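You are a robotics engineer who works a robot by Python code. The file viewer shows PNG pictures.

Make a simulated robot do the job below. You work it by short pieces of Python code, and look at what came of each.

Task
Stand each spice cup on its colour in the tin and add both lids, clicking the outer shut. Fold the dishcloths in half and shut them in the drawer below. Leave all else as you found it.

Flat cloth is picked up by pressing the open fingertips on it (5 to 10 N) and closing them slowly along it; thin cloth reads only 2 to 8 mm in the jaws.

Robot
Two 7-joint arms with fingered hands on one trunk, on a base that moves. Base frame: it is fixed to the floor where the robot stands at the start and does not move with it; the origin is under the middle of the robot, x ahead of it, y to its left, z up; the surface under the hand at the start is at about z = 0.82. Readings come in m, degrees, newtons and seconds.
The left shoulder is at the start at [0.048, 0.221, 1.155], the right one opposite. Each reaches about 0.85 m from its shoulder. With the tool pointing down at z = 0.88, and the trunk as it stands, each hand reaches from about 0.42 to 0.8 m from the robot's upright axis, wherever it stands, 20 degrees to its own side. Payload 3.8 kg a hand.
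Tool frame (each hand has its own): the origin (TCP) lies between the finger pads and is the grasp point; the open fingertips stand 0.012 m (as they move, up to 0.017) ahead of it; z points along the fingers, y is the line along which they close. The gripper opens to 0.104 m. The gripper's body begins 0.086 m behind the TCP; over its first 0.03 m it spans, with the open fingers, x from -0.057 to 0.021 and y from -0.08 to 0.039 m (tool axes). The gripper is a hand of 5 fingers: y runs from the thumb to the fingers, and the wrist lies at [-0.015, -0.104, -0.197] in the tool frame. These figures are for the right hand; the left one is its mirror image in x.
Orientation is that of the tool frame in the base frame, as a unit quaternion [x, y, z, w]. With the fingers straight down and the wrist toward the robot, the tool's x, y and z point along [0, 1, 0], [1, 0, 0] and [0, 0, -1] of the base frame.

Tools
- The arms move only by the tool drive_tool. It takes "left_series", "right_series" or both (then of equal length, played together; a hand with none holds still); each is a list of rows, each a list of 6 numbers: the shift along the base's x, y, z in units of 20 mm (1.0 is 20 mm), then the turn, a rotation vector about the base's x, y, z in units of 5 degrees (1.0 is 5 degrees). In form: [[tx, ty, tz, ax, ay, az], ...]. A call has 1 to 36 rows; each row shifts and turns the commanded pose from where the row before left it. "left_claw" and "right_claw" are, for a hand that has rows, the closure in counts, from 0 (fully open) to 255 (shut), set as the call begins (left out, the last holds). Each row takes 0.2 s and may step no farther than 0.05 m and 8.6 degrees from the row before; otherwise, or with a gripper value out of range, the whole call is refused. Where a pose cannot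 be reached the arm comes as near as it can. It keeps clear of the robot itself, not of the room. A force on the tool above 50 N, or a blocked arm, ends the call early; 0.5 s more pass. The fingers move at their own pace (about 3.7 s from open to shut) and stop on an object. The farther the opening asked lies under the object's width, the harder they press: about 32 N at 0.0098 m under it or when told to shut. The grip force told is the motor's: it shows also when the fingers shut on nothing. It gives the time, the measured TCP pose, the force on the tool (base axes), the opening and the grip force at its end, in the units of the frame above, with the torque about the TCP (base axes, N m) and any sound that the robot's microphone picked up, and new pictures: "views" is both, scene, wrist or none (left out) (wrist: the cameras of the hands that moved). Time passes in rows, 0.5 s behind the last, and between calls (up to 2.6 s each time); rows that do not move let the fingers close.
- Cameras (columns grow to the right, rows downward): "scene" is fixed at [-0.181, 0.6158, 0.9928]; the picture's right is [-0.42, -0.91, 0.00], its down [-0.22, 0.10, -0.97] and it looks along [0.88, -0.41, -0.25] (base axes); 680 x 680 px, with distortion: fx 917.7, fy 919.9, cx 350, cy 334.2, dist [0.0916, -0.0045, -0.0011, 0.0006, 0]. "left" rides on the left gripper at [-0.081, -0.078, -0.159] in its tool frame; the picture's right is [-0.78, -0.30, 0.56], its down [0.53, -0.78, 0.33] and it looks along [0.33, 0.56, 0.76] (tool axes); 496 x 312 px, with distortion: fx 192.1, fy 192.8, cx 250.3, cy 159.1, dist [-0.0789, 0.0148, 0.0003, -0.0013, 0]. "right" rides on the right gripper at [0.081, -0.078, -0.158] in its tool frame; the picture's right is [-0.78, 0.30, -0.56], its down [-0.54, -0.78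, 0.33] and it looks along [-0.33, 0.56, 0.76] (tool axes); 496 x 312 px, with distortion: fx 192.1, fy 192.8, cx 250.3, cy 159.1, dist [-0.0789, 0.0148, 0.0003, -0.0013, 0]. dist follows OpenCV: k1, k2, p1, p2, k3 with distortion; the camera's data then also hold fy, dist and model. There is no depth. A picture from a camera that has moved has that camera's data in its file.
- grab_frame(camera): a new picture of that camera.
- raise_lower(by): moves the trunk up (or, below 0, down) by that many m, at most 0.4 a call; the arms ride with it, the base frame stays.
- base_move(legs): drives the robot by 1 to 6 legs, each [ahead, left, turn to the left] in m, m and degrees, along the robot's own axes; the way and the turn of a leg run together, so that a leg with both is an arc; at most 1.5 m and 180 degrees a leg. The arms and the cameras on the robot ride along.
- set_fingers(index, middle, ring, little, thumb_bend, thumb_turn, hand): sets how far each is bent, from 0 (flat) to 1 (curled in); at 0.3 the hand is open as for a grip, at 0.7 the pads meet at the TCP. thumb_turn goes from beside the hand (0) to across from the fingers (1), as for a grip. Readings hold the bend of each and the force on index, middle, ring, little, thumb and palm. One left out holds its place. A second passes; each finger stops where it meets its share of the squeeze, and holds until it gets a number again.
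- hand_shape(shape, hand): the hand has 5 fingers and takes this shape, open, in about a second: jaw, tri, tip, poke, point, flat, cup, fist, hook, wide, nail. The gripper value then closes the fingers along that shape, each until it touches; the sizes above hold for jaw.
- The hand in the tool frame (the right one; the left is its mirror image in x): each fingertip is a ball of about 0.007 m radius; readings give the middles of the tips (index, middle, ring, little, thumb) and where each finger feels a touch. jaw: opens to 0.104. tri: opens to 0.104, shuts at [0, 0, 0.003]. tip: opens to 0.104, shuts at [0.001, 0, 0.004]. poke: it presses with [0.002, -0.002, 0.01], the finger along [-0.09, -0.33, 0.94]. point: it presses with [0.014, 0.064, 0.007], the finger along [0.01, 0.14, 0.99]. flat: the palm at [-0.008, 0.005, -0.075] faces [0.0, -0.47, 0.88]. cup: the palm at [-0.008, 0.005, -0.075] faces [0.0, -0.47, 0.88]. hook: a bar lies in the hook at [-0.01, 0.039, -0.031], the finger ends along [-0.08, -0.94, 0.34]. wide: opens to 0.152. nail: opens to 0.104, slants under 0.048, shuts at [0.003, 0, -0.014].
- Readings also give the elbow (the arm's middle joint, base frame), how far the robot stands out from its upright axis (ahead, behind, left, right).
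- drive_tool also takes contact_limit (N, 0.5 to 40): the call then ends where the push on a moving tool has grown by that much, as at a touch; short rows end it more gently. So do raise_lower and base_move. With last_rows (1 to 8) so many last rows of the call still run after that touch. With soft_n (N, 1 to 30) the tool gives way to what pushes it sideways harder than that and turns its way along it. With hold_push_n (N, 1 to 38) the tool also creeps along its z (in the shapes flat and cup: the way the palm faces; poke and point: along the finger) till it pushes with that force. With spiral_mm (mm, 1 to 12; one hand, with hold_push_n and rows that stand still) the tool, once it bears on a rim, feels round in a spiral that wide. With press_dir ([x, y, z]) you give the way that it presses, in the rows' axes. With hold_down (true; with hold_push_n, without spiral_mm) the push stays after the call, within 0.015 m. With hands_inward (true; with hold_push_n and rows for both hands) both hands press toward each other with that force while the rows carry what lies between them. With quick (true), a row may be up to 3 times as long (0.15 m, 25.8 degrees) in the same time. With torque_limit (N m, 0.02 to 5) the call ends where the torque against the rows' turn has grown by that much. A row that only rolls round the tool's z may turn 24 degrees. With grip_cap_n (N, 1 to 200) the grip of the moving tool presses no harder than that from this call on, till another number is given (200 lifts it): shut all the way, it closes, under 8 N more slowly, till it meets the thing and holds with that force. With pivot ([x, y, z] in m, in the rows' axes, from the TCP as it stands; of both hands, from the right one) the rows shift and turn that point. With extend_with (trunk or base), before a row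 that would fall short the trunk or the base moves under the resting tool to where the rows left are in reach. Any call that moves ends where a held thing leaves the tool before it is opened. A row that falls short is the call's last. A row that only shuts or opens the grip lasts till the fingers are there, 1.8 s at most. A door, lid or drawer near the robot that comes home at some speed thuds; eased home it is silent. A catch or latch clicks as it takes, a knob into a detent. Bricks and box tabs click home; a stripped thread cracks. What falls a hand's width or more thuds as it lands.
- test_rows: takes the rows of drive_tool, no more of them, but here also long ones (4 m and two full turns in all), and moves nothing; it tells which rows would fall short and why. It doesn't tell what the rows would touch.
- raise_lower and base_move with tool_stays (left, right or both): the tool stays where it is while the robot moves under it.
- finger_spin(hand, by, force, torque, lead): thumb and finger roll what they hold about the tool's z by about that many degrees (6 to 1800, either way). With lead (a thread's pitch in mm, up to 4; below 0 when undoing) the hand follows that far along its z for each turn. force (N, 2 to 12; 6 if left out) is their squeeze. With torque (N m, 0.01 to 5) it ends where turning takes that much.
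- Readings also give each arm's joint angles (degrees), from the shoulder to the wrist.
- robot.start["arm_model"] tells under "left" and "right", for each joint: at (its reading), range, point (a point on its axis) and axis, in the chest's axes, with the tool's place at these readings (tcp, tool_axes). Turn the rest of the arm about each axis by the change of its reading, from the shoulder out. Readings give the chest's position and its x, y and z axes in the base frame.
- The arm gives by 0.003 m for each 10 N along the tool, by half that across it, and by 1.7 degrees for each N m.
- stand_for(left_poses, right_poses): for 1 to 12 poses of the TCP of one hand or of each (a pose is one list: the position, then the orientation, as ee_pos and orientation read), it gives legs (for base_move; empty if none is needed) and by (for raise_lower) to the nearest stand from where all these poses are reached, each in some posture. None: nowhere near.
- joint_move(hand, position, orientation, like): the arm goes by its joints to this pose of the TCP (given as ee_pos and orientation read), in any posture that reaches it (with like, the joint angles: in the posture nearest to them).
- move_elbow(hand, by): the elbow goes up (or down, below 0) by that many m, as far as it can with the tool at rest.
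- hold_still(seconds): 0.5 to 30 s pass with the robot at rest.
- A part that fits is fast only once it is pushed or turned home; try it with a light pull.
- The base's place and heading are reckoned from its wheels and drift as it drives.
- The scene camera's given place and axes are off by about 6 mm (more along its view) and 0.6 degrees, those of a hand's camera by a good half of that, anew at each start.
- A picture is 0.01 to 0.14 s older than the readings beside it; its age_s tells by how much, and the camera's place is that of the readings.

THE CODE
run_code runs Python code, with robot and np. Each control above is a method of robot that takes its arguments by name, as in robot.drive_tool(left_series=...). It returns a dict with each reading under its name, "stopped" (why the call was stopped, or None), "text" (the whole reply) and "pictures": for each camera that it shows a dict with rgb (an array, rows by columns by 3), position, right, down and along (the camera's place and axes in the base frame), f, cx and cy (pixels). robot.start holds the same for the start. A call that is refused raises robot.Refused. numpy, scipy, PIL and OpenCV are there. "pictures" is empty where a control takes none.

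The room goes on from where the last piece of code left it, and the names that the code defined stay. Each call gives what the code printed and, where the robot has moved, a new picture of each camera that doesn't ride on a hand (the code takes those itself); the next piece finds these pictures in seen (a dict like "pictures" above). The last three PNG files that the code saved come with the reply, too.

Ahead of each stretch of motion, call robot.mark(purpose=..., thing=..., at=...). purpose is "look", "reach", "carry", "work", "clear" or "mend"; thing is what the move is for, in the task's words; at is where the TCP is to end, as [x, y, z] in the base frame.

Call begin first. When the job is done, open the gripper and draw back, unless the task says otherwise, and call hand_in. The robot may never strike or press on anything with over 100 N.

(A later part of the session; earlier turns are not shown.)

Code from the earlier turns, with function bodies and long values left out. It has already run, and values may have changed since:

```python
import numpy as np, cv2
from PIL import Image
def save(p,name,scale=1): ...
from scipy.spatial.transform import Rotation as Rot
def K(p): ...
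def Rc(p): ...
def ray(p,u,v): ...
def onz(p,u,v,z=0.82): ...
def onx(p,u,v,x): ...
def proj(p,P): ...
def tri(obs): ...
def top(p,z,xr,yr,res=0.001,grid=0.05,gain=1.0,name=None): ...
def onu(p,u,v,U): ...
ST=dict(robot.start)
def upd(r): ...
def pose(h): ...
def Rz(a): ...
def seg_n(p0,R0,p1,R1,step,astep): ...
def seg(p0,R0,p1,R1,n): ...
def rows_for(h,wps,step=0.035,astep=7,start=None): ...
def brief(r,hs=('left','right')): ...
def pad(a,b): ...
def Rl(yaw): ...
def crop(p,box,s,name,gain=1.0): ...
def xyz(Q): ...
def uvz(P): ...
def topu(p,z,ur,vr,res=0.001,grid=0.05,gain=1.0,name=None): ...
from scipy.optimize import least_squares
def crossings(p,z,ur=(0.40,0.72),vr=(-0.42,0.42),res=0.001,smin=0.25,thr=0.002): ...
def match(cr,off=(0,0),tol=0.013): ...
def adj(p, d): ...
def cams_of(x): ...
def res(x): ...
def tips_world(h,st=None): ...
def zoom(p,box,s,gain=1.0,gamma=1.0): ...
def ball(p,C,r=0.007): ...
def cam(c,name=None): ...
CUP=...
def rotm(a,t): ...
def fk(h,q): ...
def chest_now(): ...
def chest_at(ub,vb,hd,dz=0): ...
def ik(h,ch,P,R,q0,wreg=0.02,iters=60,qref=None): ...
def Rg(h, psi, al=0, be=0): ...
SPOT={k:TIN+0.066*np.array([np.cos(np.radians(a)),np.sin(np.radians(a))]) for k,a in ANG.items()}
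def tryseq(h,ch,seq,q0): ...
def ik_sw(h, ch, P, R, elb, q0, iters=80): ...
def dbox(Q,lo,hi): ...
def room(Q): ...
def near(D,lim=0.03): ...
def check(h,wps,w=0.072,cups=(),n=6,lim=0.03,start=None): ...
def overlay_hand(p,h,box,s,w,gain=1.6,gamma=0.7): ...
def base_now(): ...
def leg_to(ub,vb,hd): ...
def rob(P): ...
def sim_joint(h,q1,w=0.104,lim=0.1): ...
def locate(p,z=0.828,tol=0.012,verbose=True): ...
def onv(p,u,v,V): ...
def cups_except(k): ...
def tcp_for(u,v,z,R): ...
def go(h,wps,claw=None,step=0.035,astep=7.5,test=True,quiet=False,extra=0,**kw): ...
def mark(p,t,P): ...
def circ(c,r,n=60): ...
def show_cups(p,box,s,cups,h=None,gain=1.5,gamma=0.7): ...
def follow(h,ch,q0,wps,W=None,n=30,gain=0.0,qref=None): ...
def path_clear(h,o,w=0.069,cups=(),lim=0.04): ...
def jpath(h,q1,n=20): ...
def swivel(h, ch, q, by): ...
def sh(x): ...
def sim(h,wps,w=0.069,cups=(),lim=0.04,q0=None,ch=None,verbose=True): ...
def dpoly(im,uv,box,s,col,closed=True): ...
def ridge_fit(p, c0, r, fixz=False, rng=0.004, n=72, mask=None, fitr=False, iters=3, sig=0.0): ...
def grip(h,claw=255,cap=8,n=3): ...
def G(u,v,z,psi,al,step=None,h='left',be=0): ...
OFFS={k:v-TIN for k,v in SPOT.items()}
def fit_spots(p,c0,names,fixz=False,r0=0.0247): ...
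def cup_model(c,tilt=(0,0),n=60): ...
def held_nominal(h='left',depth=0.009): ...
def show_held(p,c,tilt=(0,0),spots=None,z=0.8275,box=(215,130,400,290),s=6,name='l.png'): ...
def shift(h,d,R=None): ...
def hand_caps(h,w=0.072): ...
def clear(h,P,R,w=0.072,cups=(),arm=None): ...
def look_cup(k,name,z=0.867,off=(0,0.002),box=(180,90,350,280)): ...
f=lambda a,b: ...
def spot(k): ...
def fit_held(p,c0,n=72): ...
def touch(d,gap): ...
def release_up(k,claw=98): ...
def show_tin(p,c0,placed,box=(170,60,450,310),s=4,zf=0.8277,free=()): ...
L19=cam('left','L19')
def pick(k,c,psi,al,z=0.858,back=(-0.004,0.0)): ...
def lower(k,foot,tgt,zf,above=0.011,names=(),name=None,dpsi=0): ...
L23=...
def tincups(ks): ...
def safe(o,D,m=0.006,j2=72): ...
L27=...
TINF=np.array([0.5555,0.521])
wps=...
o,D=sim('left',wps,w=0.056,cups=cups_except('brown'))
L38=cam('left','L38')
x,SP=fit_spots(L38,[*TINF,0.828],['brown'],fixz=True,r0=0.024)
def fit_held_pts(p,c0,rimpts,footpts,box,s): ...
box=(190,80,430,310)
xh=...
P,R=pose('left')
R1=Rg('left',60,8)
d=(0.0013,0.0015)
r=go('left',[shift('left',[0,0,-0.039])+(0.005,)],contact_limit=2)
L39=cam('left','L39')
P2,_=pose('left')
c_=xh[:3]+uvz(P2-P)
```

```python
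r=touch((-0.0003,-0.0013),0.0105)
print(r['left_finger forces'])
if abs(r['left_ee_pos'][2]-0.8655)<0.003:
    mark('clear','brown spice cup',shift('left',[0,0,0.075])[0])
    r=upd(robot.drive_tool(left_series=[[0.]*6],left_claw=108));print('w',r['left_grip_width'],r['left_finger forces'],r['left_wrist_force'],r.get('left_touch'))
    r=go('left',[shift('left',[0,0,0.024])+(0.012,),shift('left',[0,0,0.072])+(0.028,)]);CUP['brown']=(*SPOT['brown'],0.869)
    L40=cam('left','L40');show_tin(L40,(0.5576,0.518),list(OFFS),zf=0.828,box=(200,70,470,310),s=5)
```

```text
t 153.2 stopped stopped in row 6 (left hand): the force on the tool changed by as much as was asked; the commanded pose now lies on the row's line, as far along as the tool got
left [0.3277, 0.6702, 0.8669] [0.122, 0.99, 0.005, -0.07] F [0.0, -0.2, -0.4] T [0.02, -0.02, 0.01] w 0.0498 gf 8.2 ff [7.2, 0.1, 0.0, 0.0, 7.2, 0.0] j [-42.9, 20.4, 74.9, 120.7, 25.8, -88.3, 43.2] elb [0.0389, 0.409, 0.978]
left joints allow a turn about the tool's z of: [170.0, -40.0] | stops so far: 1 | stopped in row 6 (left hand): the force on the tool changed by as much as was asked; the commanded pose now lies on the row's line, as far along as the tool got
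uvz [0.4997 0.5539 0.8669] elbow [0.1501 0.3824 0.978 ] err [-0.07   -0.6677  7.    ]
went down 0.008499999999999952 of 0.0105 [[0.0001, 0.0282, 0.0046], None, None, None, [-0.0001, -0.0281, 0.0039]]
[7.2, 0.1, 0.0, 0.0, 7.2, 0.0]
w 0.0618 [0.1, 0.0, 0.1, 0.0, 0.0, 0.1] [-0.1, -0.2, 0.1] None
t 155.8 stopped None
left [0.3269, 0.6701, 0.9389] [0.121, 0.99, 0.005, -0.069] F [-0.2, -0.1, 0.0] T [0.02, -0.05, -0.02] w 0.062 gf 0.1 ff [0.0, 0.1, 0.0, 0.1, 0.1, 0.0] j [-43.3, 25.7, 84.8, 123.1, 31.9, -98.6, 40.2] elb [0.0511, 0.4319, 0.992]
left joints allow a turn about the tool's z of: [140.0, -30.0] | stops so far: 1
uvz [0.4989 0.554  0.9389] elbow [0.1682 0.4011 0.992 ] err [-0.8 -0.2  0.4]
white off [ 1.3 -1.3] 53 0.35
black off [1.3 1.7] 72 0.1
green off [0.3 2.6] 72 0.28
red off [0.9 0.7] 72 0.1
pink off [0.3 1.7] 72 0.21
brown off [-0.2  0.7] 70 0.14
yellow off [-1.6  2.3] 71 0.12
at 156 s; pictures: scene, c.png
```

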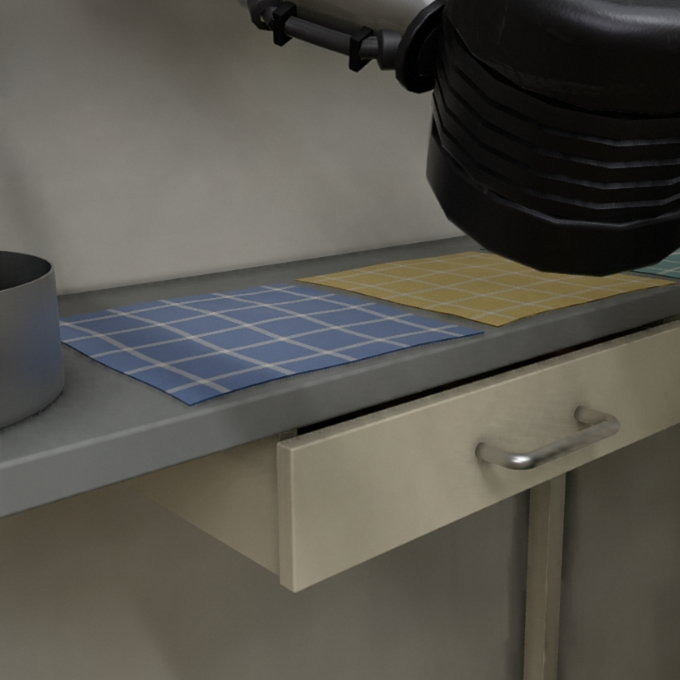

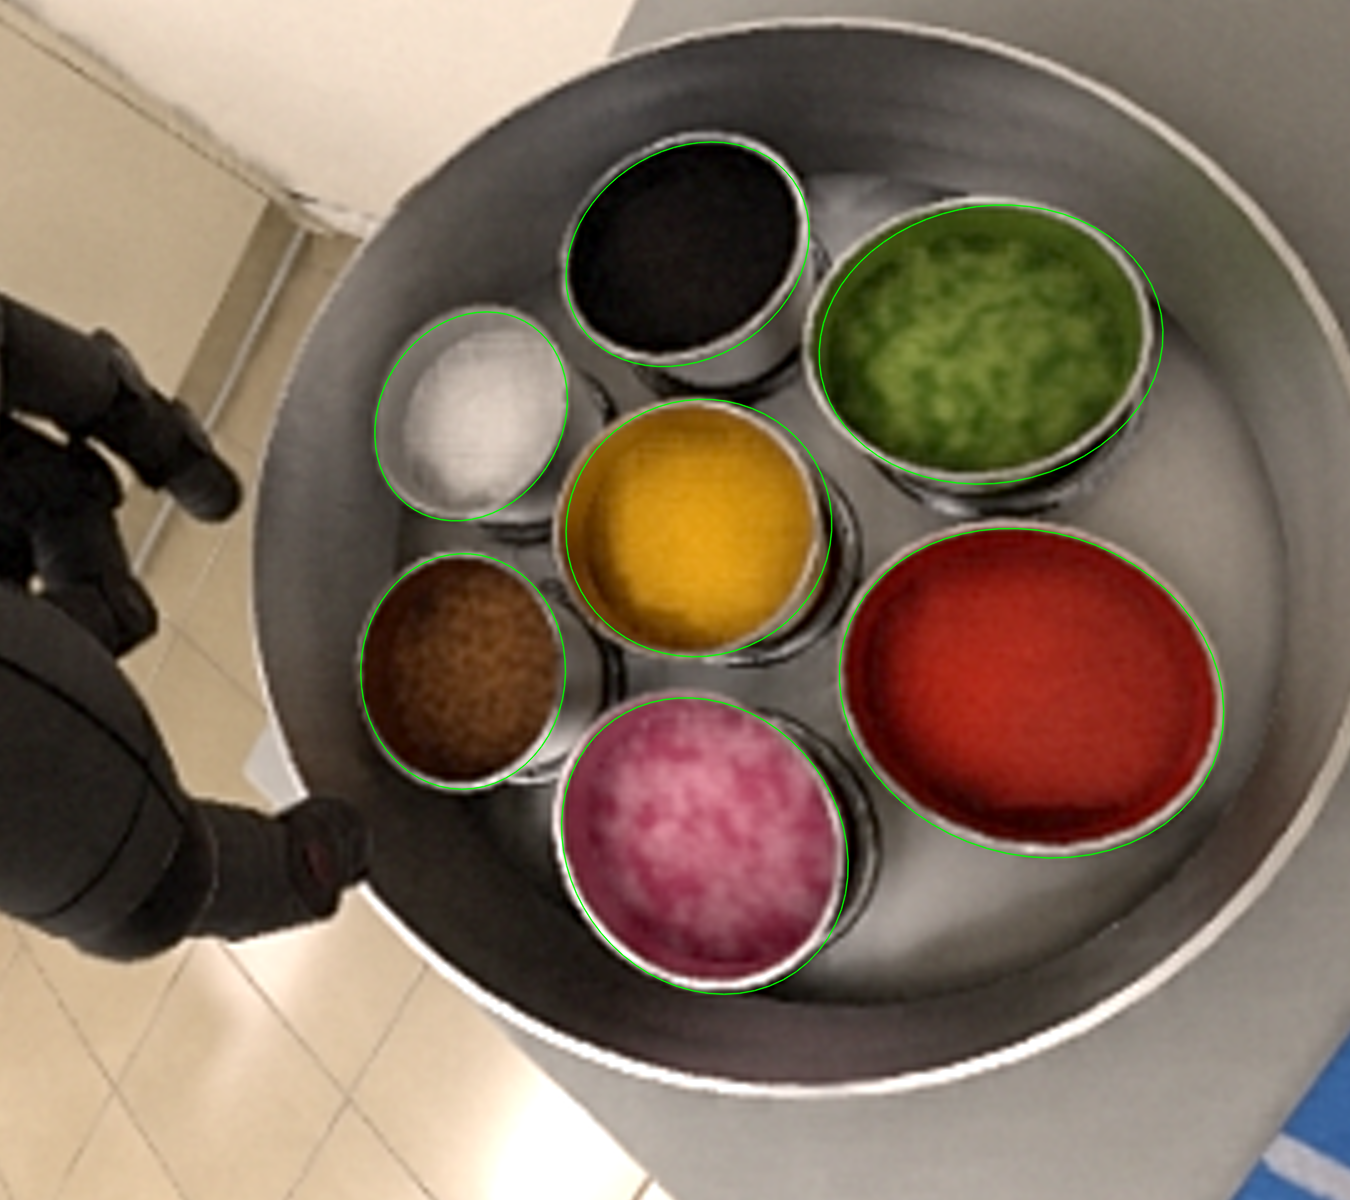

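```python
for p,c0 in((L40,(0.5576,0.518)),(L27,(0.5556,0.519)),(L19,(0.5574,0.526)),(L23,(0.5544,0.523))):
    c,n,e,E=ridge_fit(p,[*c0,0.898],0.1025,fixz=True,fitr=True,n=200);c,n,e,E=ridge_fit(p,c[:3],c[3],fixz=True,fitr=True,n=200);print(c,n,e,c0)
for by in(0,0.15):
  for be in(10,25):
    c_,C_=chest_now();ch=(c_+[0,0,by],C_)
    w0=[G(0.46,0.50,0.96,10,3)]
    o=follow('left',chest_now(),ST['left_joint angles'],w0,n=10)
    wps=[G(0.43,0.44,1.12+by/2,-10,0,be=be/2),G(0.45,0.36,1.27,-25,0,be=be)]
    print(by,be,sh(o[-1]),path_clear('left',o));o2,D=sim('left',wps,q0=o[-1][0],ch=ch,lim=0.06)
```

```text
[0.5575 0.5179 0.898  0.1028] 190 0.19430504270433047 (0.5576, 0.518)
[0.5554 0.5185 0.898  0.1024] 152 0.3430627193923007 (0.5556, 0.519)
[0.5566 0.5271 0.898  0.1016] 186 0.10931665501109471 (0.5574, 0.526)
[0.5533 0.5225 0.898  0.1017] 141 0.24366290177934627 (0.5544, 0.523)
0 10 [-45.  12. 100. 127.  72. -88. -11.] elb [0.11 0.36 0.98] {'shelf': (0.0383, 'wrist', 0), 'tin': (0.0346, 'thumb', 0)}
  wp 0 [ -52.   26.  127.  123.  104. -106.  -11.] elb [0.14 0.41 1.04] err 0.0001
  wp 1 [ -66.   53.  147.  111.  118. -113.    3.] elb [0.24 0.46 1.13] err 0.0185
   {'shelf': (0.0391, 'index', 12)}
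0 25 [-45.  12. 100. 127.  72. -88. -11.] elb [0.11 0.36 0.98] {'shelf': (0.0383, 'wrist', 0), 'tin': (0.0346, 'thumb', 0)}
  wp 0 [ -47.   23.  127.  125.  105. -102.  -14.] elb [0.13 0.4  1.02] err 0.0001
  wp 1 [ -58.   44.  146.  116.  122. -100.   -2.] elb [0.2  0.45 1.09] err 0.0001
   {'shelf': (0.0441, 'index', 12)}
0.15 10 [-45.  12. 100. 127.  72. -88. -11.] elb [0.11 0.36 0.98] {'shelf': (0.0383, 'wrist', 0), 'tin': (0.0346, 'thumb', 0)}
  wp 0 [ -45.   15.  116.  129.   98. -100.  -20.] elb [0.11 0.37 1.15] err 0.0001
  wp 1 [ -48.   28.  123.  132.  113. -101.  -12.] elb [0.15 0.41 1.17] err 0.0001
   {'shelf': (0.0241, 'index', 3)}
0.15 25 [-45.  12. 100. 127.  72. -88. -11.] elb [0.11 0.36 0.98] {'shelf': (0.0383, 'wrist', 0), 'tin': (0.0346, 'thumb', 0)}
  wp 0 [-41.  11. 117. 130. 100. -96. -24.] elb [0.11 0.35 1.13] err 0.0001
  wp 1 [-38.  19. 122. 134. 116. -95. -19.] elb [0.14 0.38 1.12] err 0.0001
   {'shelf': (0.0264, 'index', 3)}
at 156 s; pictures: none, as the robot has not moved
```

```python
leg=leg_to(0.06,0.22,0);print(leg)
mark('reach','inner lid',xyz([0.45,0.36,1.27]))
r=upd(robot.base_move(legs=[leg],tool_stays='left'));brief(r);print(base_now(),ST['stands out'],uvz(ST['left_ee_pos']),uvz(ST['left_elbow']),uvz(ST['right_ee_pos']),uvz(ST['right_elbow']))
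L41=cam('left','L41');R41=cam('right','R41');locate(R41,tol=0.02)
c,n,e,E=ridge_fit(L41,[0.5575,0.518,0.898],0.1025,fixz=True,n=200);c,n,e,E=ridge_fit(L41,c[:3],c[3],fixz=True,n=200);print(c,n,e)
for by in(0,0.12):
    c_,C_=chest_now();ch=(c_+[0,0,by],C_)
    w0=[G(0.45,0.52,0.96,15,3)]
    o=follow('left',chest_now(),ST['left_joint angles'],w0,n=10)
    wps=[G(0.42,0.47,1.12+by/2,-10,0,be=5),G(0.44,0.40,1.28,-25,0,be=15)]
    print(by,sh(o[-1]),path_clear('left',o));o2,D=sim('left',wps,q0=o[-1][0],ch=ch,lim=0.06)
```

```text
[-0.10332329555718761, 0.1960146849474666, 29.8]
t 159.7 stopped None
left [0.3274, 0.6716, 0.9389] [0.124, 0.99, 0.006, -0.072] F [0.0, -0.2, 0.0] T [0.01, -0.01, 0.0] w 0.062 gf 0.1 ff [0.1, 0.0, 0.0, 0.1, 0.0, 0.1] j [-20.1, 74.8, 30.6, 132.1, 44.1, -112.1, 88.7] elb [0.0119, 0.6858, 1.0827]
right [0.4233, 0.1069, 0.869] [0.52, 0.854, 0.001, 0.001] F [-0.6, 0.0, -0.2] T [-0.01, -0.08, -0.02] w 0.104 gf 0.0 ff [0.0, 0.1, 0.0, 0.0, 0.0, 0.0] j [2.0, 14.4, -14.9, 143.7, 11.8, -96.0, 6.2] elb [0.1209, -0.1001, 0.8639]
stops so far: 1 | cut short: leg 1
(np.float64(0.08358826061211294), np.float64(0.16307729053378797), -8.6) [0.44, 0.36, 0.58, 0.35] [0.4998 0.5553 0.9389] [0.2005 0.656  1.0827] [ 0.4364 -0.0139  0.869 ] [ 0.0886 -0.1295  0.8639]
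33 centre [0.5443 0.076  0.8281] offset [-0.0032 -0.0002 -0.0026 -0.0823] rms px 0.22388905253249497
[0.559  0.5187 0.898  0.1029] 175 0.6143898750590698
0 [-32.  44.  58. 144.  51. -95.  34.] elb [0.09 0.61 0.99] {'shelf': (0.0373, 'wrist', 0), 'tin': (0.0347, 'thumb', 0)}
  wp 0 [ -12.   62.   77.  144.   93. -107.   27.] elb [0.17 0.65 1.04] err 0.0000
  wp 1 [ -5.  92.  79. 124. 110. -95.  28.] elb [0.22 0.66 1.19] err 0.0000
   {'shelf': (0.0499, 'index', 12), 'tin': (0.0561, 'index', 0)}
0.12 [-32.  44.  58. 144.  51. -95.  34.] elb [0.09 0.61 0.99] {'shelf': (0.0373, 'wrist', 0), 'tin': (0.0347, 'thumb', 0)}
  wp 0 [ -19.   48.   75.  144.   85. -102.   19.] elb [0.13 0.62 1.11] err 0.0307
  wp 1 [ -8.  69.  73. 144. 100. -92.  25.] elb [0.19 0.65 1.19] err 0.0000
   {'shelf': (0.0513, 'index', 11)}
at 160 s; pictures: scene
```

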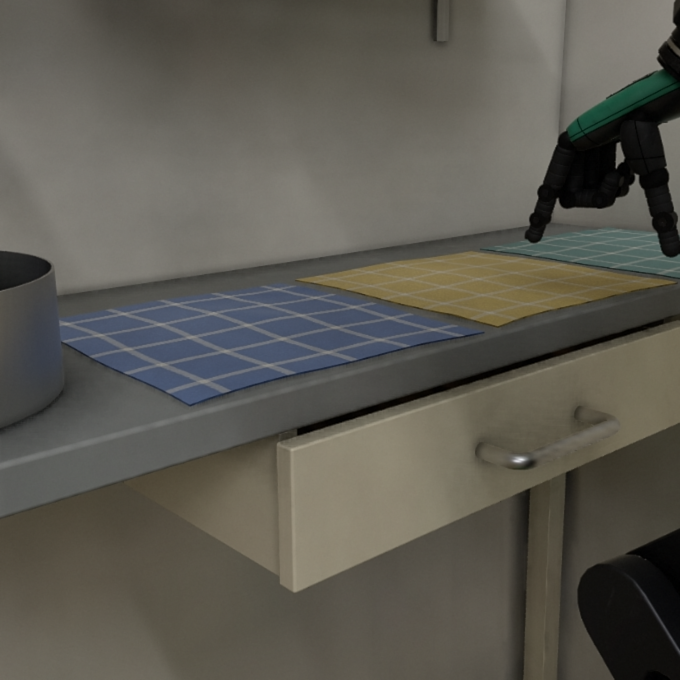

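```python
wps=[G(0.47,0.565,0.97,-5,0)]
o,D=sim('left',wps,lim=0.06);safe(o,D,j2=80)
r=go('left',wps,step=0.04)
P,R=pose('right');print([near(clear('right',P+[0,0,dz],R,0.104),0.08) for dz in(0.1,0.18)])
P,R=pose('left');print([near(clear('left',P+[0,0,dz],R,0.07),0.08) for dz in(0.05,0.1,0.18)])
r=upd(robot.raise_lower(by=0.18));brief(r);print(ST['chest position'],ST['chest axes'],ST['trunk travel left (down, up)'],uvz(ST['left_ee_pos']),uvz(ST['right_ee_pos']))
```

```text
wp 0 [-29.  44.  65. 134.  70. -89.   4.] elb [0.09 0.61 0.99] err 0.0001
   {'shelf': (0.039, 'wrist', 0), 'tin': (0.0361, 'thumb', 0)}
t 162.0 stopped None
left [0.2961, 0.6732, 0.9743] [0.637, 0.771, 0.001, 0.002] F [0.1, -0.3, -0.2] T [0.03, -0.02, 0.02] w 0.062 gf 0.1 ff [0.0, 0.0, 0.0, 0.0, 0.0, 0.0] j [-27.6, 43.2, 64.3, 134.3, 69.5, -89.2, 3.3] elb [-0.074, 0.6079, 0.985]
left joints allow a turn about the tool's z of: [130.0, -80.0] | stops so far: 1
uvz [0.4702 0.5655 0.9743] elbow [0.0964 0.6047 0.985 ] err [0.0421 0.5376 0.3   ]
[{}, {'shelf': (0.0552, 'ring')}]
[{}, {}, {}]
t 164.7 stopped None
left [0.2957, 0.6726, 1.1533] [0.635, 0.772, 0.0, 0.001] F [-0.1, 0.0, -0.1] T [0.01, -0.03, 0.0] w 0.062 gf 0.1 ff [0.0, 0.0, 0.1, 0.0, 0.1, 0.0] j [-17.5, 41.4, 50.7, 129.7, 59.3, -95.8, 1.3] elb [-0.053, 0.602, 1.138]
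right [0.4233, 0.107, 1.0475] [0.52, 0.854, 0.001, 0.002] F [-0.8, -0.6, -0.2] T [0.08, -0.12, 0.0] w 0.104 gf 0.1 ff [0.1, 0.1, 0.0, 0.0, 0.0, 0.0] j [2.4, 21.5, -17.7, 136.0, 17.5, -91.7, 12.3] elb [0.1272, -0.1331, 1.0641]
stops so far: 1
[0.0083, 0.1745, 1.3379] [[0.9915, 0.1299, -0.0075], [-0.1299, 0.9915, -0.0001], [0.0074, 0.001, 1.0]] [-0.408, 0.048] [0.4696 0.565  1.1533] [ 0.4364 -0.0138  1.0475]
at 165 s; pictures: scene
```

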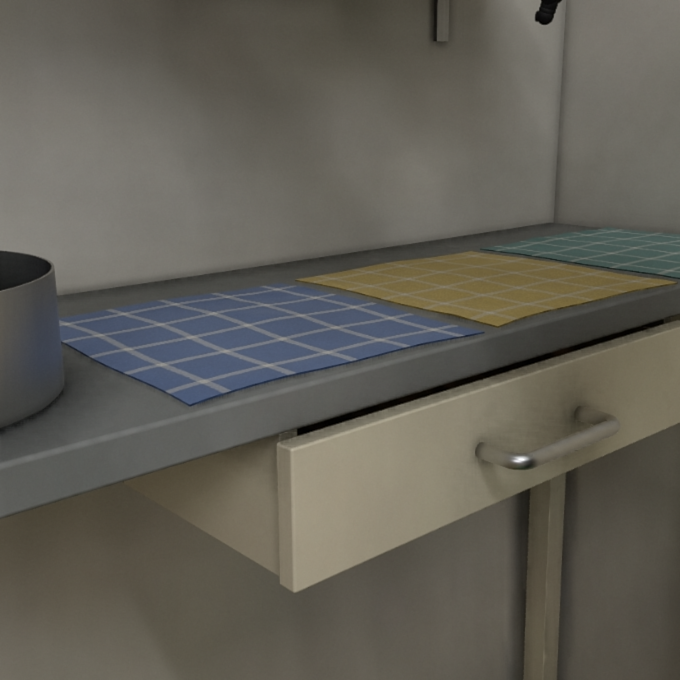

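```python
L42=cam('left','L42');R42=cam('right','R42');save(L42,'l.png',2.5);save(R42,'r.png',2)
```

```text
at 165 s; pictures: l.png, r.png
```

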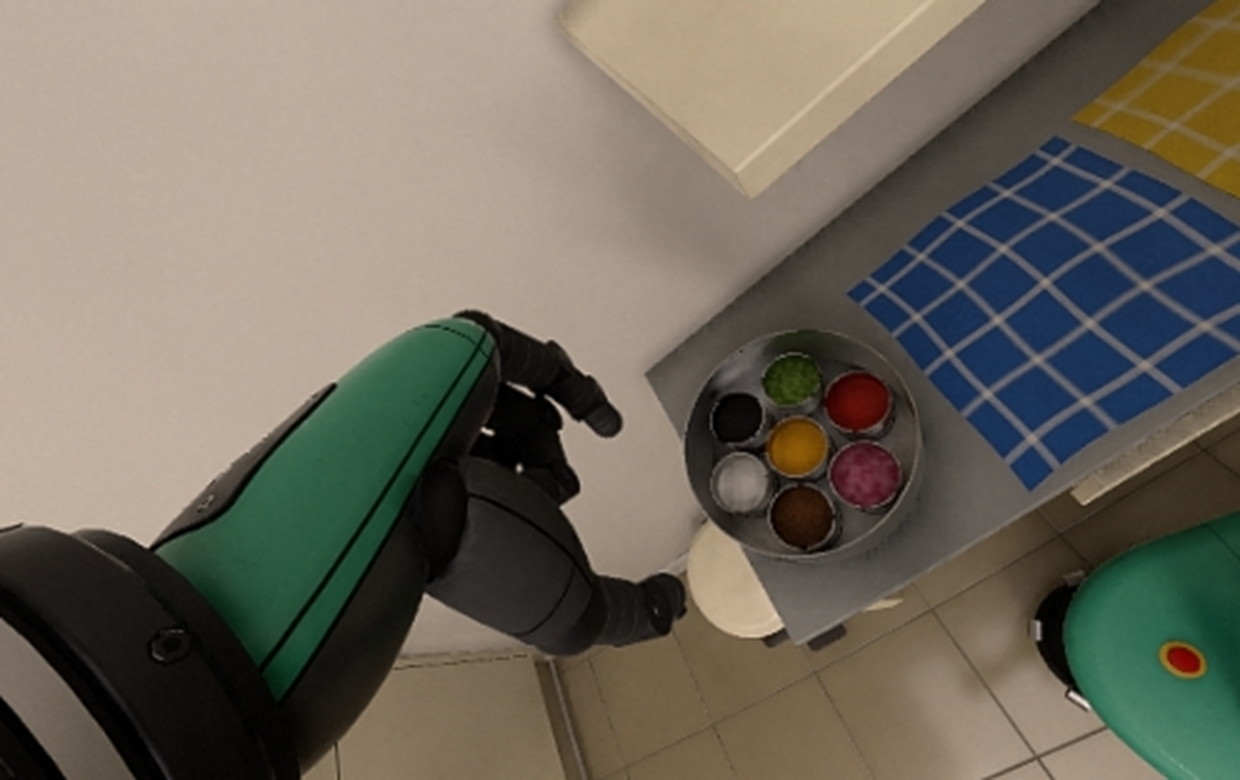

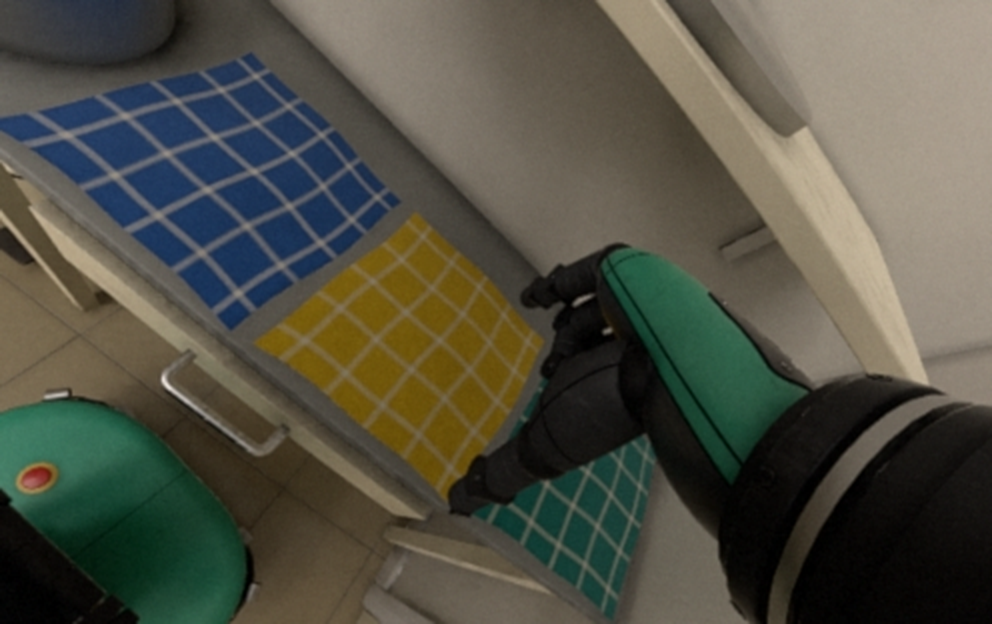

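```python
wps=[G(0.48,0.54,1.25,-15,0,be=5),G(0.53,0.33,1.29,-35,0,be=8)]
o,D=sim('left',wps,lim=0.06);safe(o,D,j2=85)
r=go('left',wps,step=0.04)
L43=cam('left','L43');save(L43,'l.png',2.5);locate(L43,tol=0.02)
topu(L43,1.19,(0.48,0.80),(-0.28,0.48),res=0.0006,name='c.png',gain=1.2);
```

```text
wp 0 [  -6.   54.   52.  127.   74. -101.    2.] elb [0.17 0.62 1.18] err 0.0001
  wp 1 [  2. 110.  17. 126. 105. -49.  17.] elb [0.19 0.64 1.45] err 0.0000
   {}
Traceback (most recent call last):
  File "code75", line 3, in <module>
    o,D=sim('left',wps,lim=0.06);safe(o,D,j2=85)
                                 ~~~~^^^^^^^^^^^
  File "code52", line 3, in safe
    jm=max(x[0][1] for x in o);assert jm<j2,jm
                                      ^^^^^
AssertionError: 109.85049663352929
at 165 s; pictures: none, as the robot has not moved
```

```python
for nm,wps in {'a':[G(0.53,0.54,1.25,-10,0,be=15),G(0.56,0.33,1.29,-30,0,be=20)],'b':[G(0.55,0.55,1.25,-15,0,be=10),G(0.60,0.36,1.28,-35,0,be=15)],'c':[G(0.50,0.54,1.25,-25,5,be=15),G(0.54,0.34,1.29,-35,8,be=25)]}.items():
  for by in(0,-0.04):
    q0=swivel('left',chest_now(),ST['left_joint angles'],by)[-1][0] if by else None
    o,D=sim('left',wps,q0=q0,verbose=False,lim=0.06);print(nm,by,'j2max %.0f j6min %.0f'%(max(x[0][1] for x in o),min(x[0][5] for x in o)),sh(o[-1]),D)
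```

```text
a 0 j2max 70 j6min -95 [ 30.  70.  -3. 130.  71. -70.  23.] elb [0.24 0.64 1.26] {}
a -0.04 j2max 38 j6min -108 [ 32.  36.   7. 130.  54. -98.   9.] elb [0.3  0.53 1.15] {}
b 0 j2max 72 j6min -96 [ 40.  66. -12. 116.  78. -73.   7.] elb [0.27 0.63 1.26] {}
b -0.04 j2max 43 j6min -108 [ 38.  38.   6. 116.  59. -97.  -2.] elb [0.32 0.53 1.17] {}
c 0 j2max 64 j6min -96 [ 12.  64.  17. 137.  69. -70.  11.] elb [0.22 0.63 1.23] {}
c -0.04 j2max 37 j6min -108 [ 24.  36.  15. 137.  57. -93.  -1.] elb [0.27 0.53 1.14] {}
at 165 s; pictures: none, as the robot has not moved
```

```python
wps=[G(0.53,0.54,1.25,-10,0,be=15),G(0.56,0.33,1.29,-30,0,be=20)]
o,D=sim('left',wps,lim=0.06);safe(o,D,j2=80)
r=go('left',wps,step=0.04)
L43=cam('left','L43');save(L43,'l.png',2.5)
topu(L43,1.19,(0.48,0.80),(-0.28,0.48),res=0.0006,name='c.png',gain=1.2);
```

```text
wp 0 [ -5.  51.  47. 126.  65. -89.   4.] elb [0.17 0.61 1.17] err 0.0001
  wp 1 [ 30.  70.  -3. 130.  71. -70.  23.] elb [0.24 0.64 1.26] err 0.0000
   {}
t 167.0 stopped None
left [0.4466, 0.4721, 1.2938] [0.777, 0.606, 0.107, 0.132] F [-0.1, 0.1, 0.0] T [-0.01, -0.03, 0.0] w 0.062 gf 0.1 ff [0.1, 0.1, 0.1, 0.1, 0.1, 0.1] j [31.3, 68.1, -3.1, 129.9, 70.9, -72.2, 22.2] elb [0.0649, 0.6779, 1.2579]
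left joints allow a turn about the tool's z of: [190.0, -140.0] | stops so far: 1
uvz [0.5594 0.3307 1.2938] elbow [0.2492 0.6338 1.2579] err [0.5812 0.1958 0.0412]
at 167 s; pictures: scene, l.png, c.png
```

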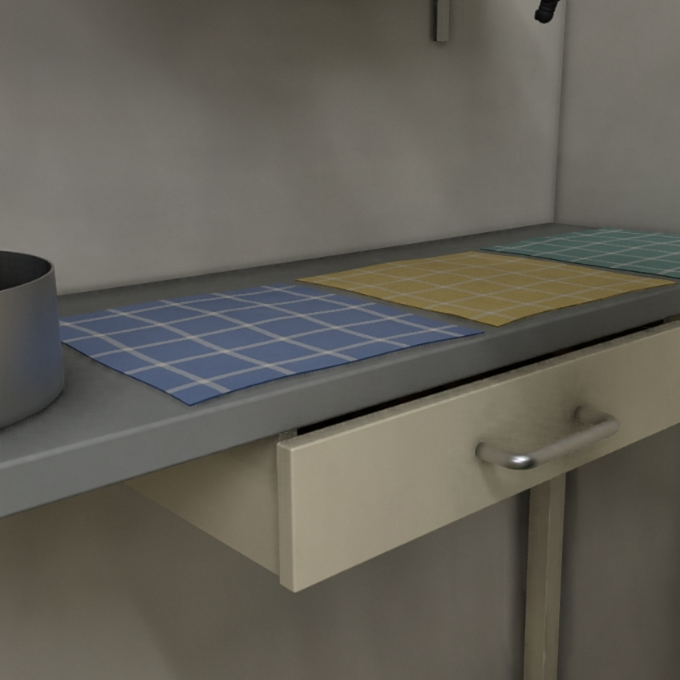

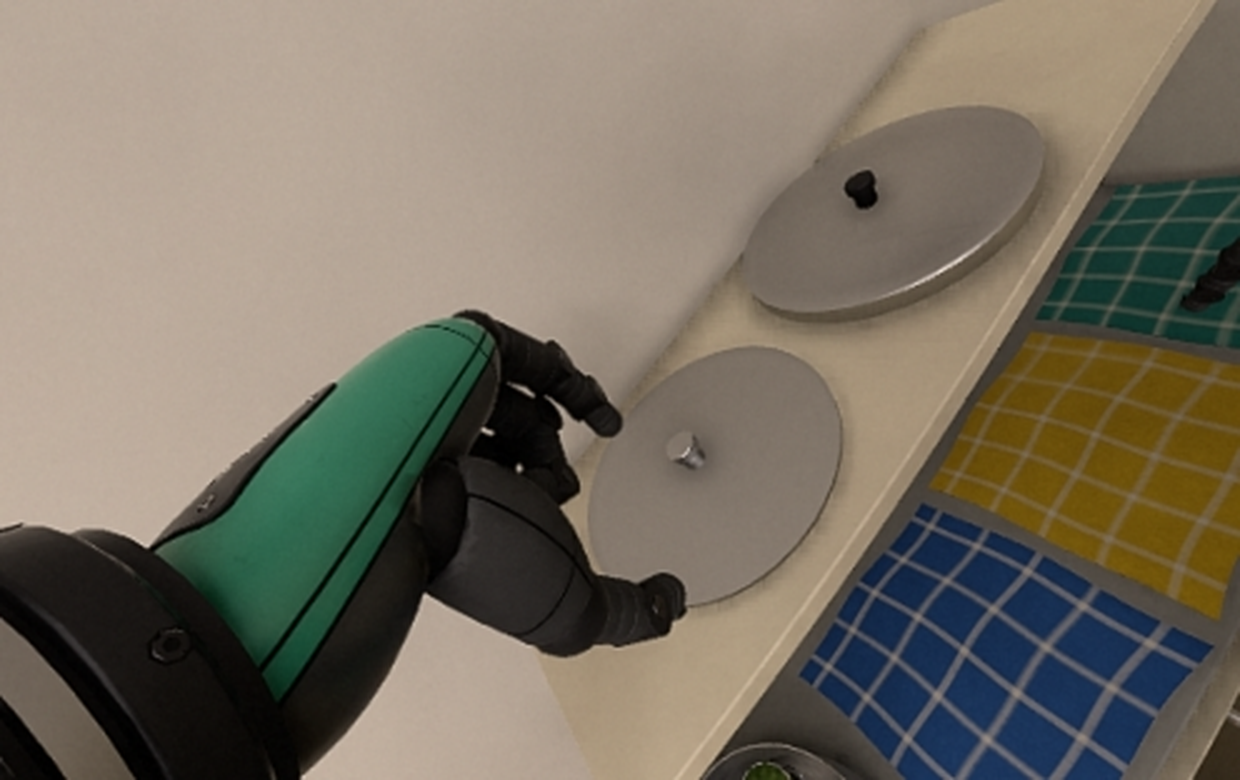

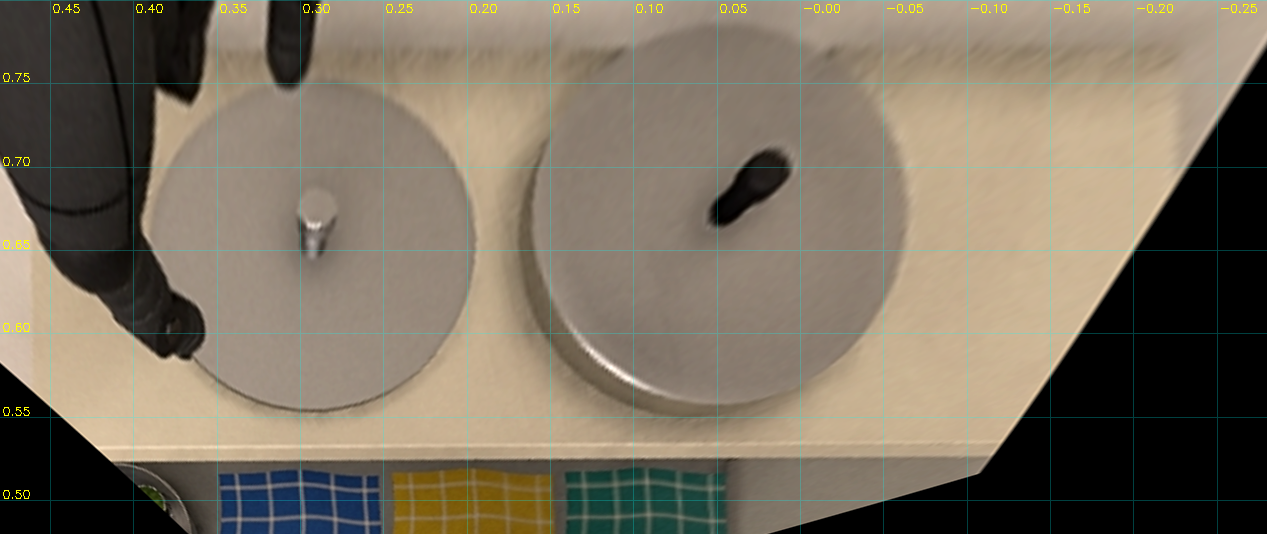

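```python
try: locate(L43,tol=0.02)
except Exception as e: print(e)
wps=[G(0.61,0.305,1.265,-28,0,be=8),G(0.648,0.294,1.24,-25,0,0.025)]
o,D=sim('left',wps,lim=0.06);print(max(x[0][1] for x in o))
o2,D2=sim('left',[G(0.653,0.293,1.198,-25,0),G(0.653,0.293,1.23,-25,0),G(0.60,0.52,1.23,-15,0),G(0.56,0.60,1.22,-10,0),G(0.56,0.6,1.0,-10,0),G(0.557,0.52,0.95,-10,0),G(0.557,0.52,0.877,-10,0)],q0=o[-1][0],lim=0.06);print(max(x[0][1] for x in o2))
```

```text
51 centre [0.5725 0.0693 0.8282] offset [ 0.0019  0.0046  0.0002 -0.1784] rms px 0.0950459009635543
  wp 0 [ 55.  53. -26. 114.  63. -86.  21.] elb [0.33 0.58 1.25] err 0.0000
  wp 1 [ 62.  44. -35. 100.  59. -91.  19.] elb [0.36 0.54 1.26] err 0.0000
   {'shelf': (0.045, 'thumb', 19)}
67.06948511268578
  wp 0 [ 57.  45. -36. 101.  57. -86.  19.] elb [0.35 0.54 1.24] err 0.0000
  wp 1 [ 61.  44. -35.  99.  58. -90.  19.] elb [0.36 0.54 1.25] err 0.0000
  wp 2 [ 24.  89.  -8. 105.  87. -69.   9.] elb [0.2  0.66 1.34] err 0.0000
  wp 3 [ 36. 113. -37. 105. 109. -49.  -2.] elb [0.13 0.66 1.43] err 0.0000
  wp 4 [ 24. 100. -54. 101.  90. -22.   6.] elb [0.18 0.67 1.37] err 0.0000
  wp 5 [ 23.  90. -54. 107.  54. -27.  39.] elb [0.2  0.66 1.32] err 0.0000
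  wp 6 [ 20.  80. -57.  98.  43. -22.  42.] elb [0.21 0.65 1.27] err 0.0000
   {'shelf': (0.003, 'thumb', 9), 'counter': (0.043, 'thumb', 69), 'tin': (0.0431, 'index', 69)}
113.32888736025419
at 167 s; pictures: none, as the robot has not moved
```

```python
mark('reach','inner lid',G(0.653,0.293,1.198,-25,0)[0])
r=upd(robot.hand_shape(shape='tri',hand='left'));print(r['left_fingertips'],r['left_grip_width'])
r=go('left',wps,claw=150,extra=2);print(r['left_fingertips'],r['left_bend'])
L44=cam('left','L44');save(L44,'l.png',2.5)
topu(L44,1.19,(0.52,0.78),(0.15,0.42),res=0.0003,grid=0.02,name='c.png',gain=1.2);
```

```text
[[-0.0075, 0.056, 0.0045], [0.0085, 0.0549, 0.0038], [0.025, -0.0068, -0.0559], [0.0366, -0.0096, -0.0617], [0.0003, -0.0588, 0.0019]] 0.0956
t 169.6 stopped None
left [0.5415, 0.4606, 1.2439] [0.76, 0.649, -0.001, 0.002] F [0.0, 0.1, -0.2] T [-0.02, -0.03, 0.0] w 0.0405 gf 0.0 ff [0.1, 0.1, 0.1, 0.0, 0.0, 0.0] j [62.0, 44.0, -34.4, 100.2, 58.6, -91.5, 19.3] elb [0.1989, 0.615, 1.255]
left joints allow a turn about the tool's z of: [100.0, -140.0] | stops so far: 1
uvz [0.6475 0.2935 1.2439] elbow [0.3607 0.5364 1.255 ] err [-0.3602 -0.6239 -0.1   ]
[[-0.0086, 0.0273, 0.0043], [0.0088, 0.0281, 0.0041], [0.025, -0.0068, -0.0559], [0.0356, -0.0078, -0.062], [-0.0003, -0.0275, 0.003]] [0.55, 0.55, 0.95, 0.97, 0.54, 1.0]
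at 170 s; pictures: scene, l.png, c.png
```

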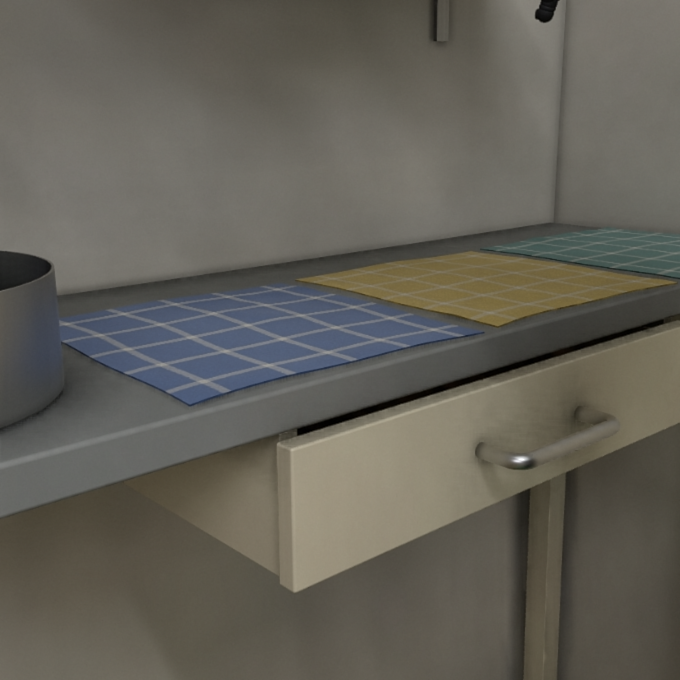

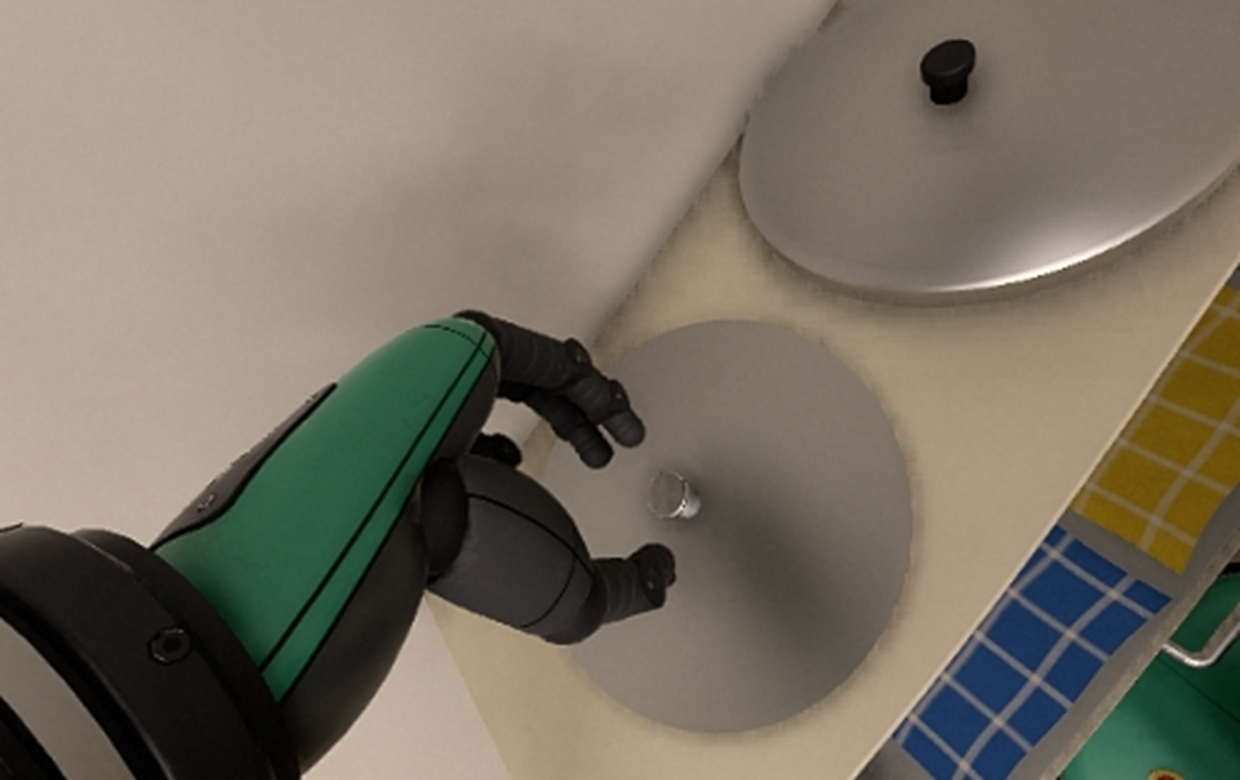

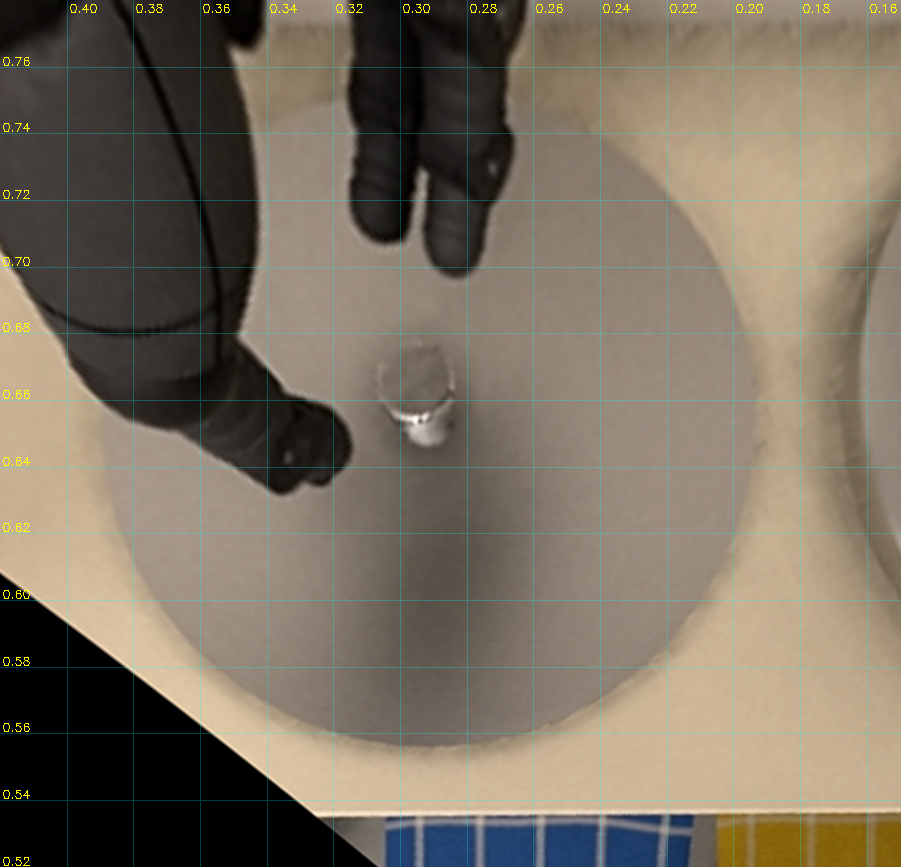

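```python
ck=(0.6548,0.2902)
r=go('left',[G(*ck,1.222,-25,0,0.018),G(*ck,1.206,-25,0,0.016)])
r=go('left',[G(*ck,1.190,-25,0,0.002)],contact_limit=1.5);print(r.get('left_touch'),r['left_finger forces'],tips_world('left')[:,2])
L45=cam('left','L45');Image.fromarray(zoom(L45,(190,130,330,260),7,1.3,0.8)).save('l.png')
```

```text
t 170.6 stopped None
left [0.5504, 0.4592, 1.2102] [0.76, 0.649, -0.001, 0.002] F [0.0, 0.0, 0.2] T [0.0, -0.01, 0.01] w 0.0417 gf 0.0 ff [0.1, 0.0, 0.0, 0.0, 0.0, 0.1] j [58.3, 44.1, -35.4, 99.8, 56.5, -87.4, 18.8] elb [0.193, 0.614, 1.2411]
left joints allow a turn about the tool's z of: [100.0, -150.0] | stops so far: 1
uvz [0.6557 0.2897 1.2102] elbow [0.3548 0.537  1.2411] err [ 0.9558 -0.2455  0.2   ]
t 172.9 stopped stopped in row 9 (left hand): the force on the tool changed by as much as was asked; the commanded pose now lies on the row's line, as far along as the tool got
left [0.5498, 0.4596, 1.1977] [0.76, 0.649, 0.001, -0.002] F [0.0, -0.1, 1.0] T [0.02, -0.04, 0.01] w 0.0419 gf 0.0 ff [0.5, 0.6, 0.0, 0.1, 0.0, 0.0] j [56.8, 44.5, -35.8, 100.5, 55.6, -86.2, 18.9] elb [0.1889, 0.6152, 1.236]
left joints allow a turn about the tool's z of: [100.0, -150.0] | stops so far: 1 | stopped in row 9 (left hand): the force on the tool changed by as much as was asked; the commanded pose now lies on the row's line, as far along as the tool got
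uvz [0.6552 0.2903 1.1977] elbow [0.3512 0.5393 1.236 ] err [0.3558 0.1545 3.7   ]
[[-0.0136, 0.0297, 0.0127], [0.0136, 0.0269, 0.0127], None, None, None] [0.5, 0.6, 0.0, 0.1, 0.0, 0.0] [1.1939 1.1939 1.2527 1.2599 1.1953]
at 173 s; pictures: scene, l.png
```

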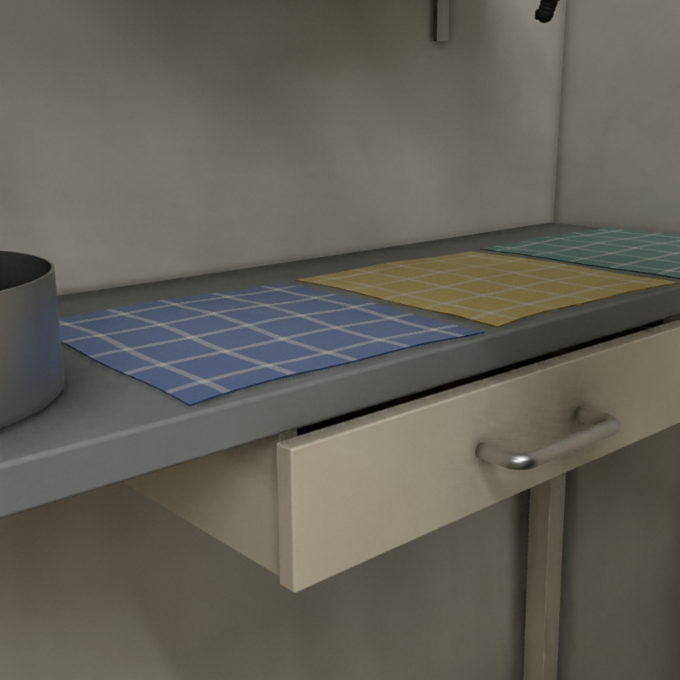

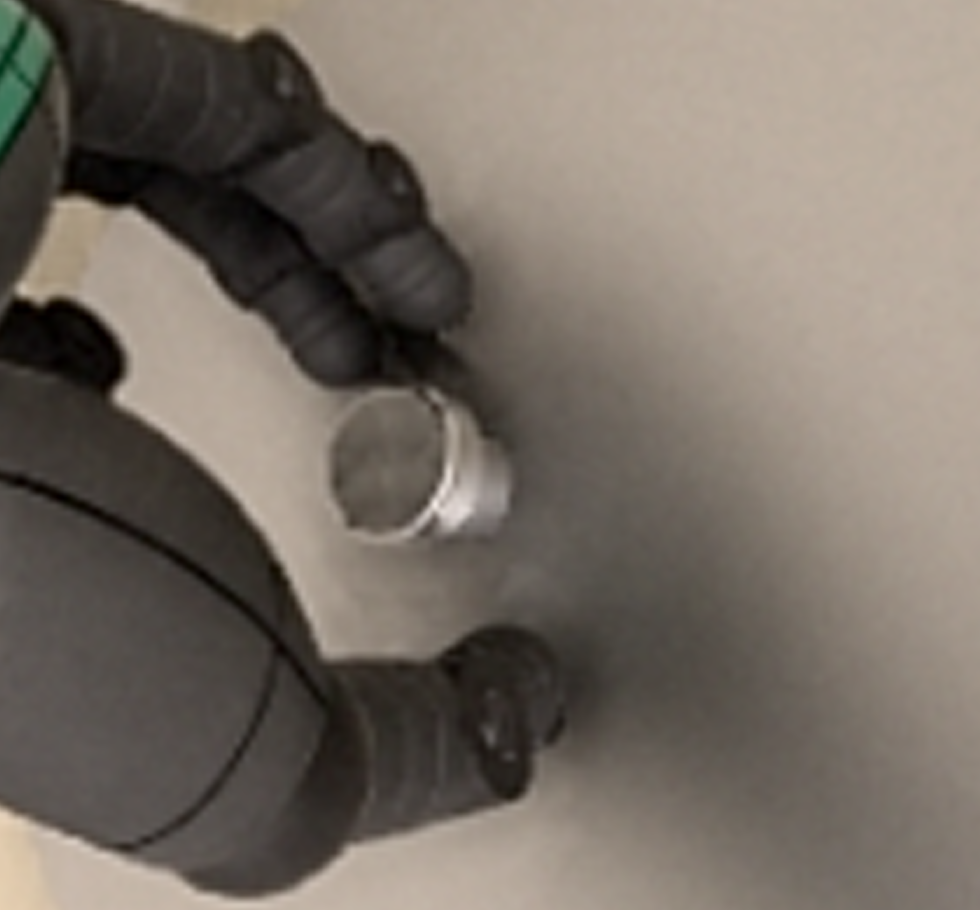

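```python
print(tri([(L45,390/7+190,466/7+130),(L44,668/2.5-0.3,494/2.5-0.3),(L43,680/2.5-0.3,445/2.5-0.3)])[0])
for z in(1.203,1.205,1.207):print(z,uvz(onz(L45,390/7+190,466/7+130,z)),uvz(onz(L44,668/2.5-0.3,494/2.5-0.3,z)),uvz(onz(L43,680/2.5-0.3,445/2.5-0.3,z)))
kn=uvz(onz(L45,390/7+190,466/7+130,1.205))-0.0012*uvz(L45['down']);d=kn[:2]-uvz(ST['left_ee_pos'])[:2];print(d)
if np.linalg.norm(d)<0.005:
    rows=rows_for('left',[shift('left',[d[0],d[1],0.0013])])+[[0.]*6]*6
    r=upd(robot.drive_tool(left_series=rows,left_claw=255,grip_cap_n=12));brief(r,('left',));print(r['left_touch'],r['left_fingertips'])
    L46=cam('left','L46');Image.fromarray(zoom(L46,(190,130,330,260),7,1.3,0.8)).save('l.png')
```

```text
[0.5492 0.4613 1.2068]
1.203 [0.6577 0.2937 1.203 ] [0.6572 0.2923 1.203 ] [0.6594 0.2916 1.203 ]
1.205 [0.6563 0.2931 1.205 ] [0.6561 0.2919 1.205 ] [0.657  0.2919 1.205 ]
1.207 [0.6549 0.2925 1.207 ] [0.6549 0.2915 1.207 ] [0.6547 0.2922 1.207 ]
[0.0017 0.0018]
t 174.7 stopped None
left [0.5508, 0.4616, 1.199] [0.76, 0.649, 0.001, -0.001] F [0.0, -0.3, 0.3] T [-0.05, -0.12, 0.0] w 0.0102 gf 11.5 ff [12.4, 4.2, 0.0, 0.0, 10.7, 0.1] j [56.9, 44.5, -35.6, 100.1, 55.8, -86.1, 18.6] elb [0.1891, 0.6151, 1.237]
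left joints allow a turn about the tool's z of: [100.0, -150.0] | stops so far: 1
[[-0.006, 0.0131, 0.0066], [0.0063, 0.009, -0.0011], None, None, [0.0004, -0.0084, -0.002]] [[-0.0087, 0.0128, 0.0035], [0.0094, 0.0114, 0.0026], [0.0256, -0.007, -0.0583], [0.0363, -0.0078, -0.0637], [-0.0003, -0.0132, 0.0025]]
at 175 s; pictures: scene, l.png
```

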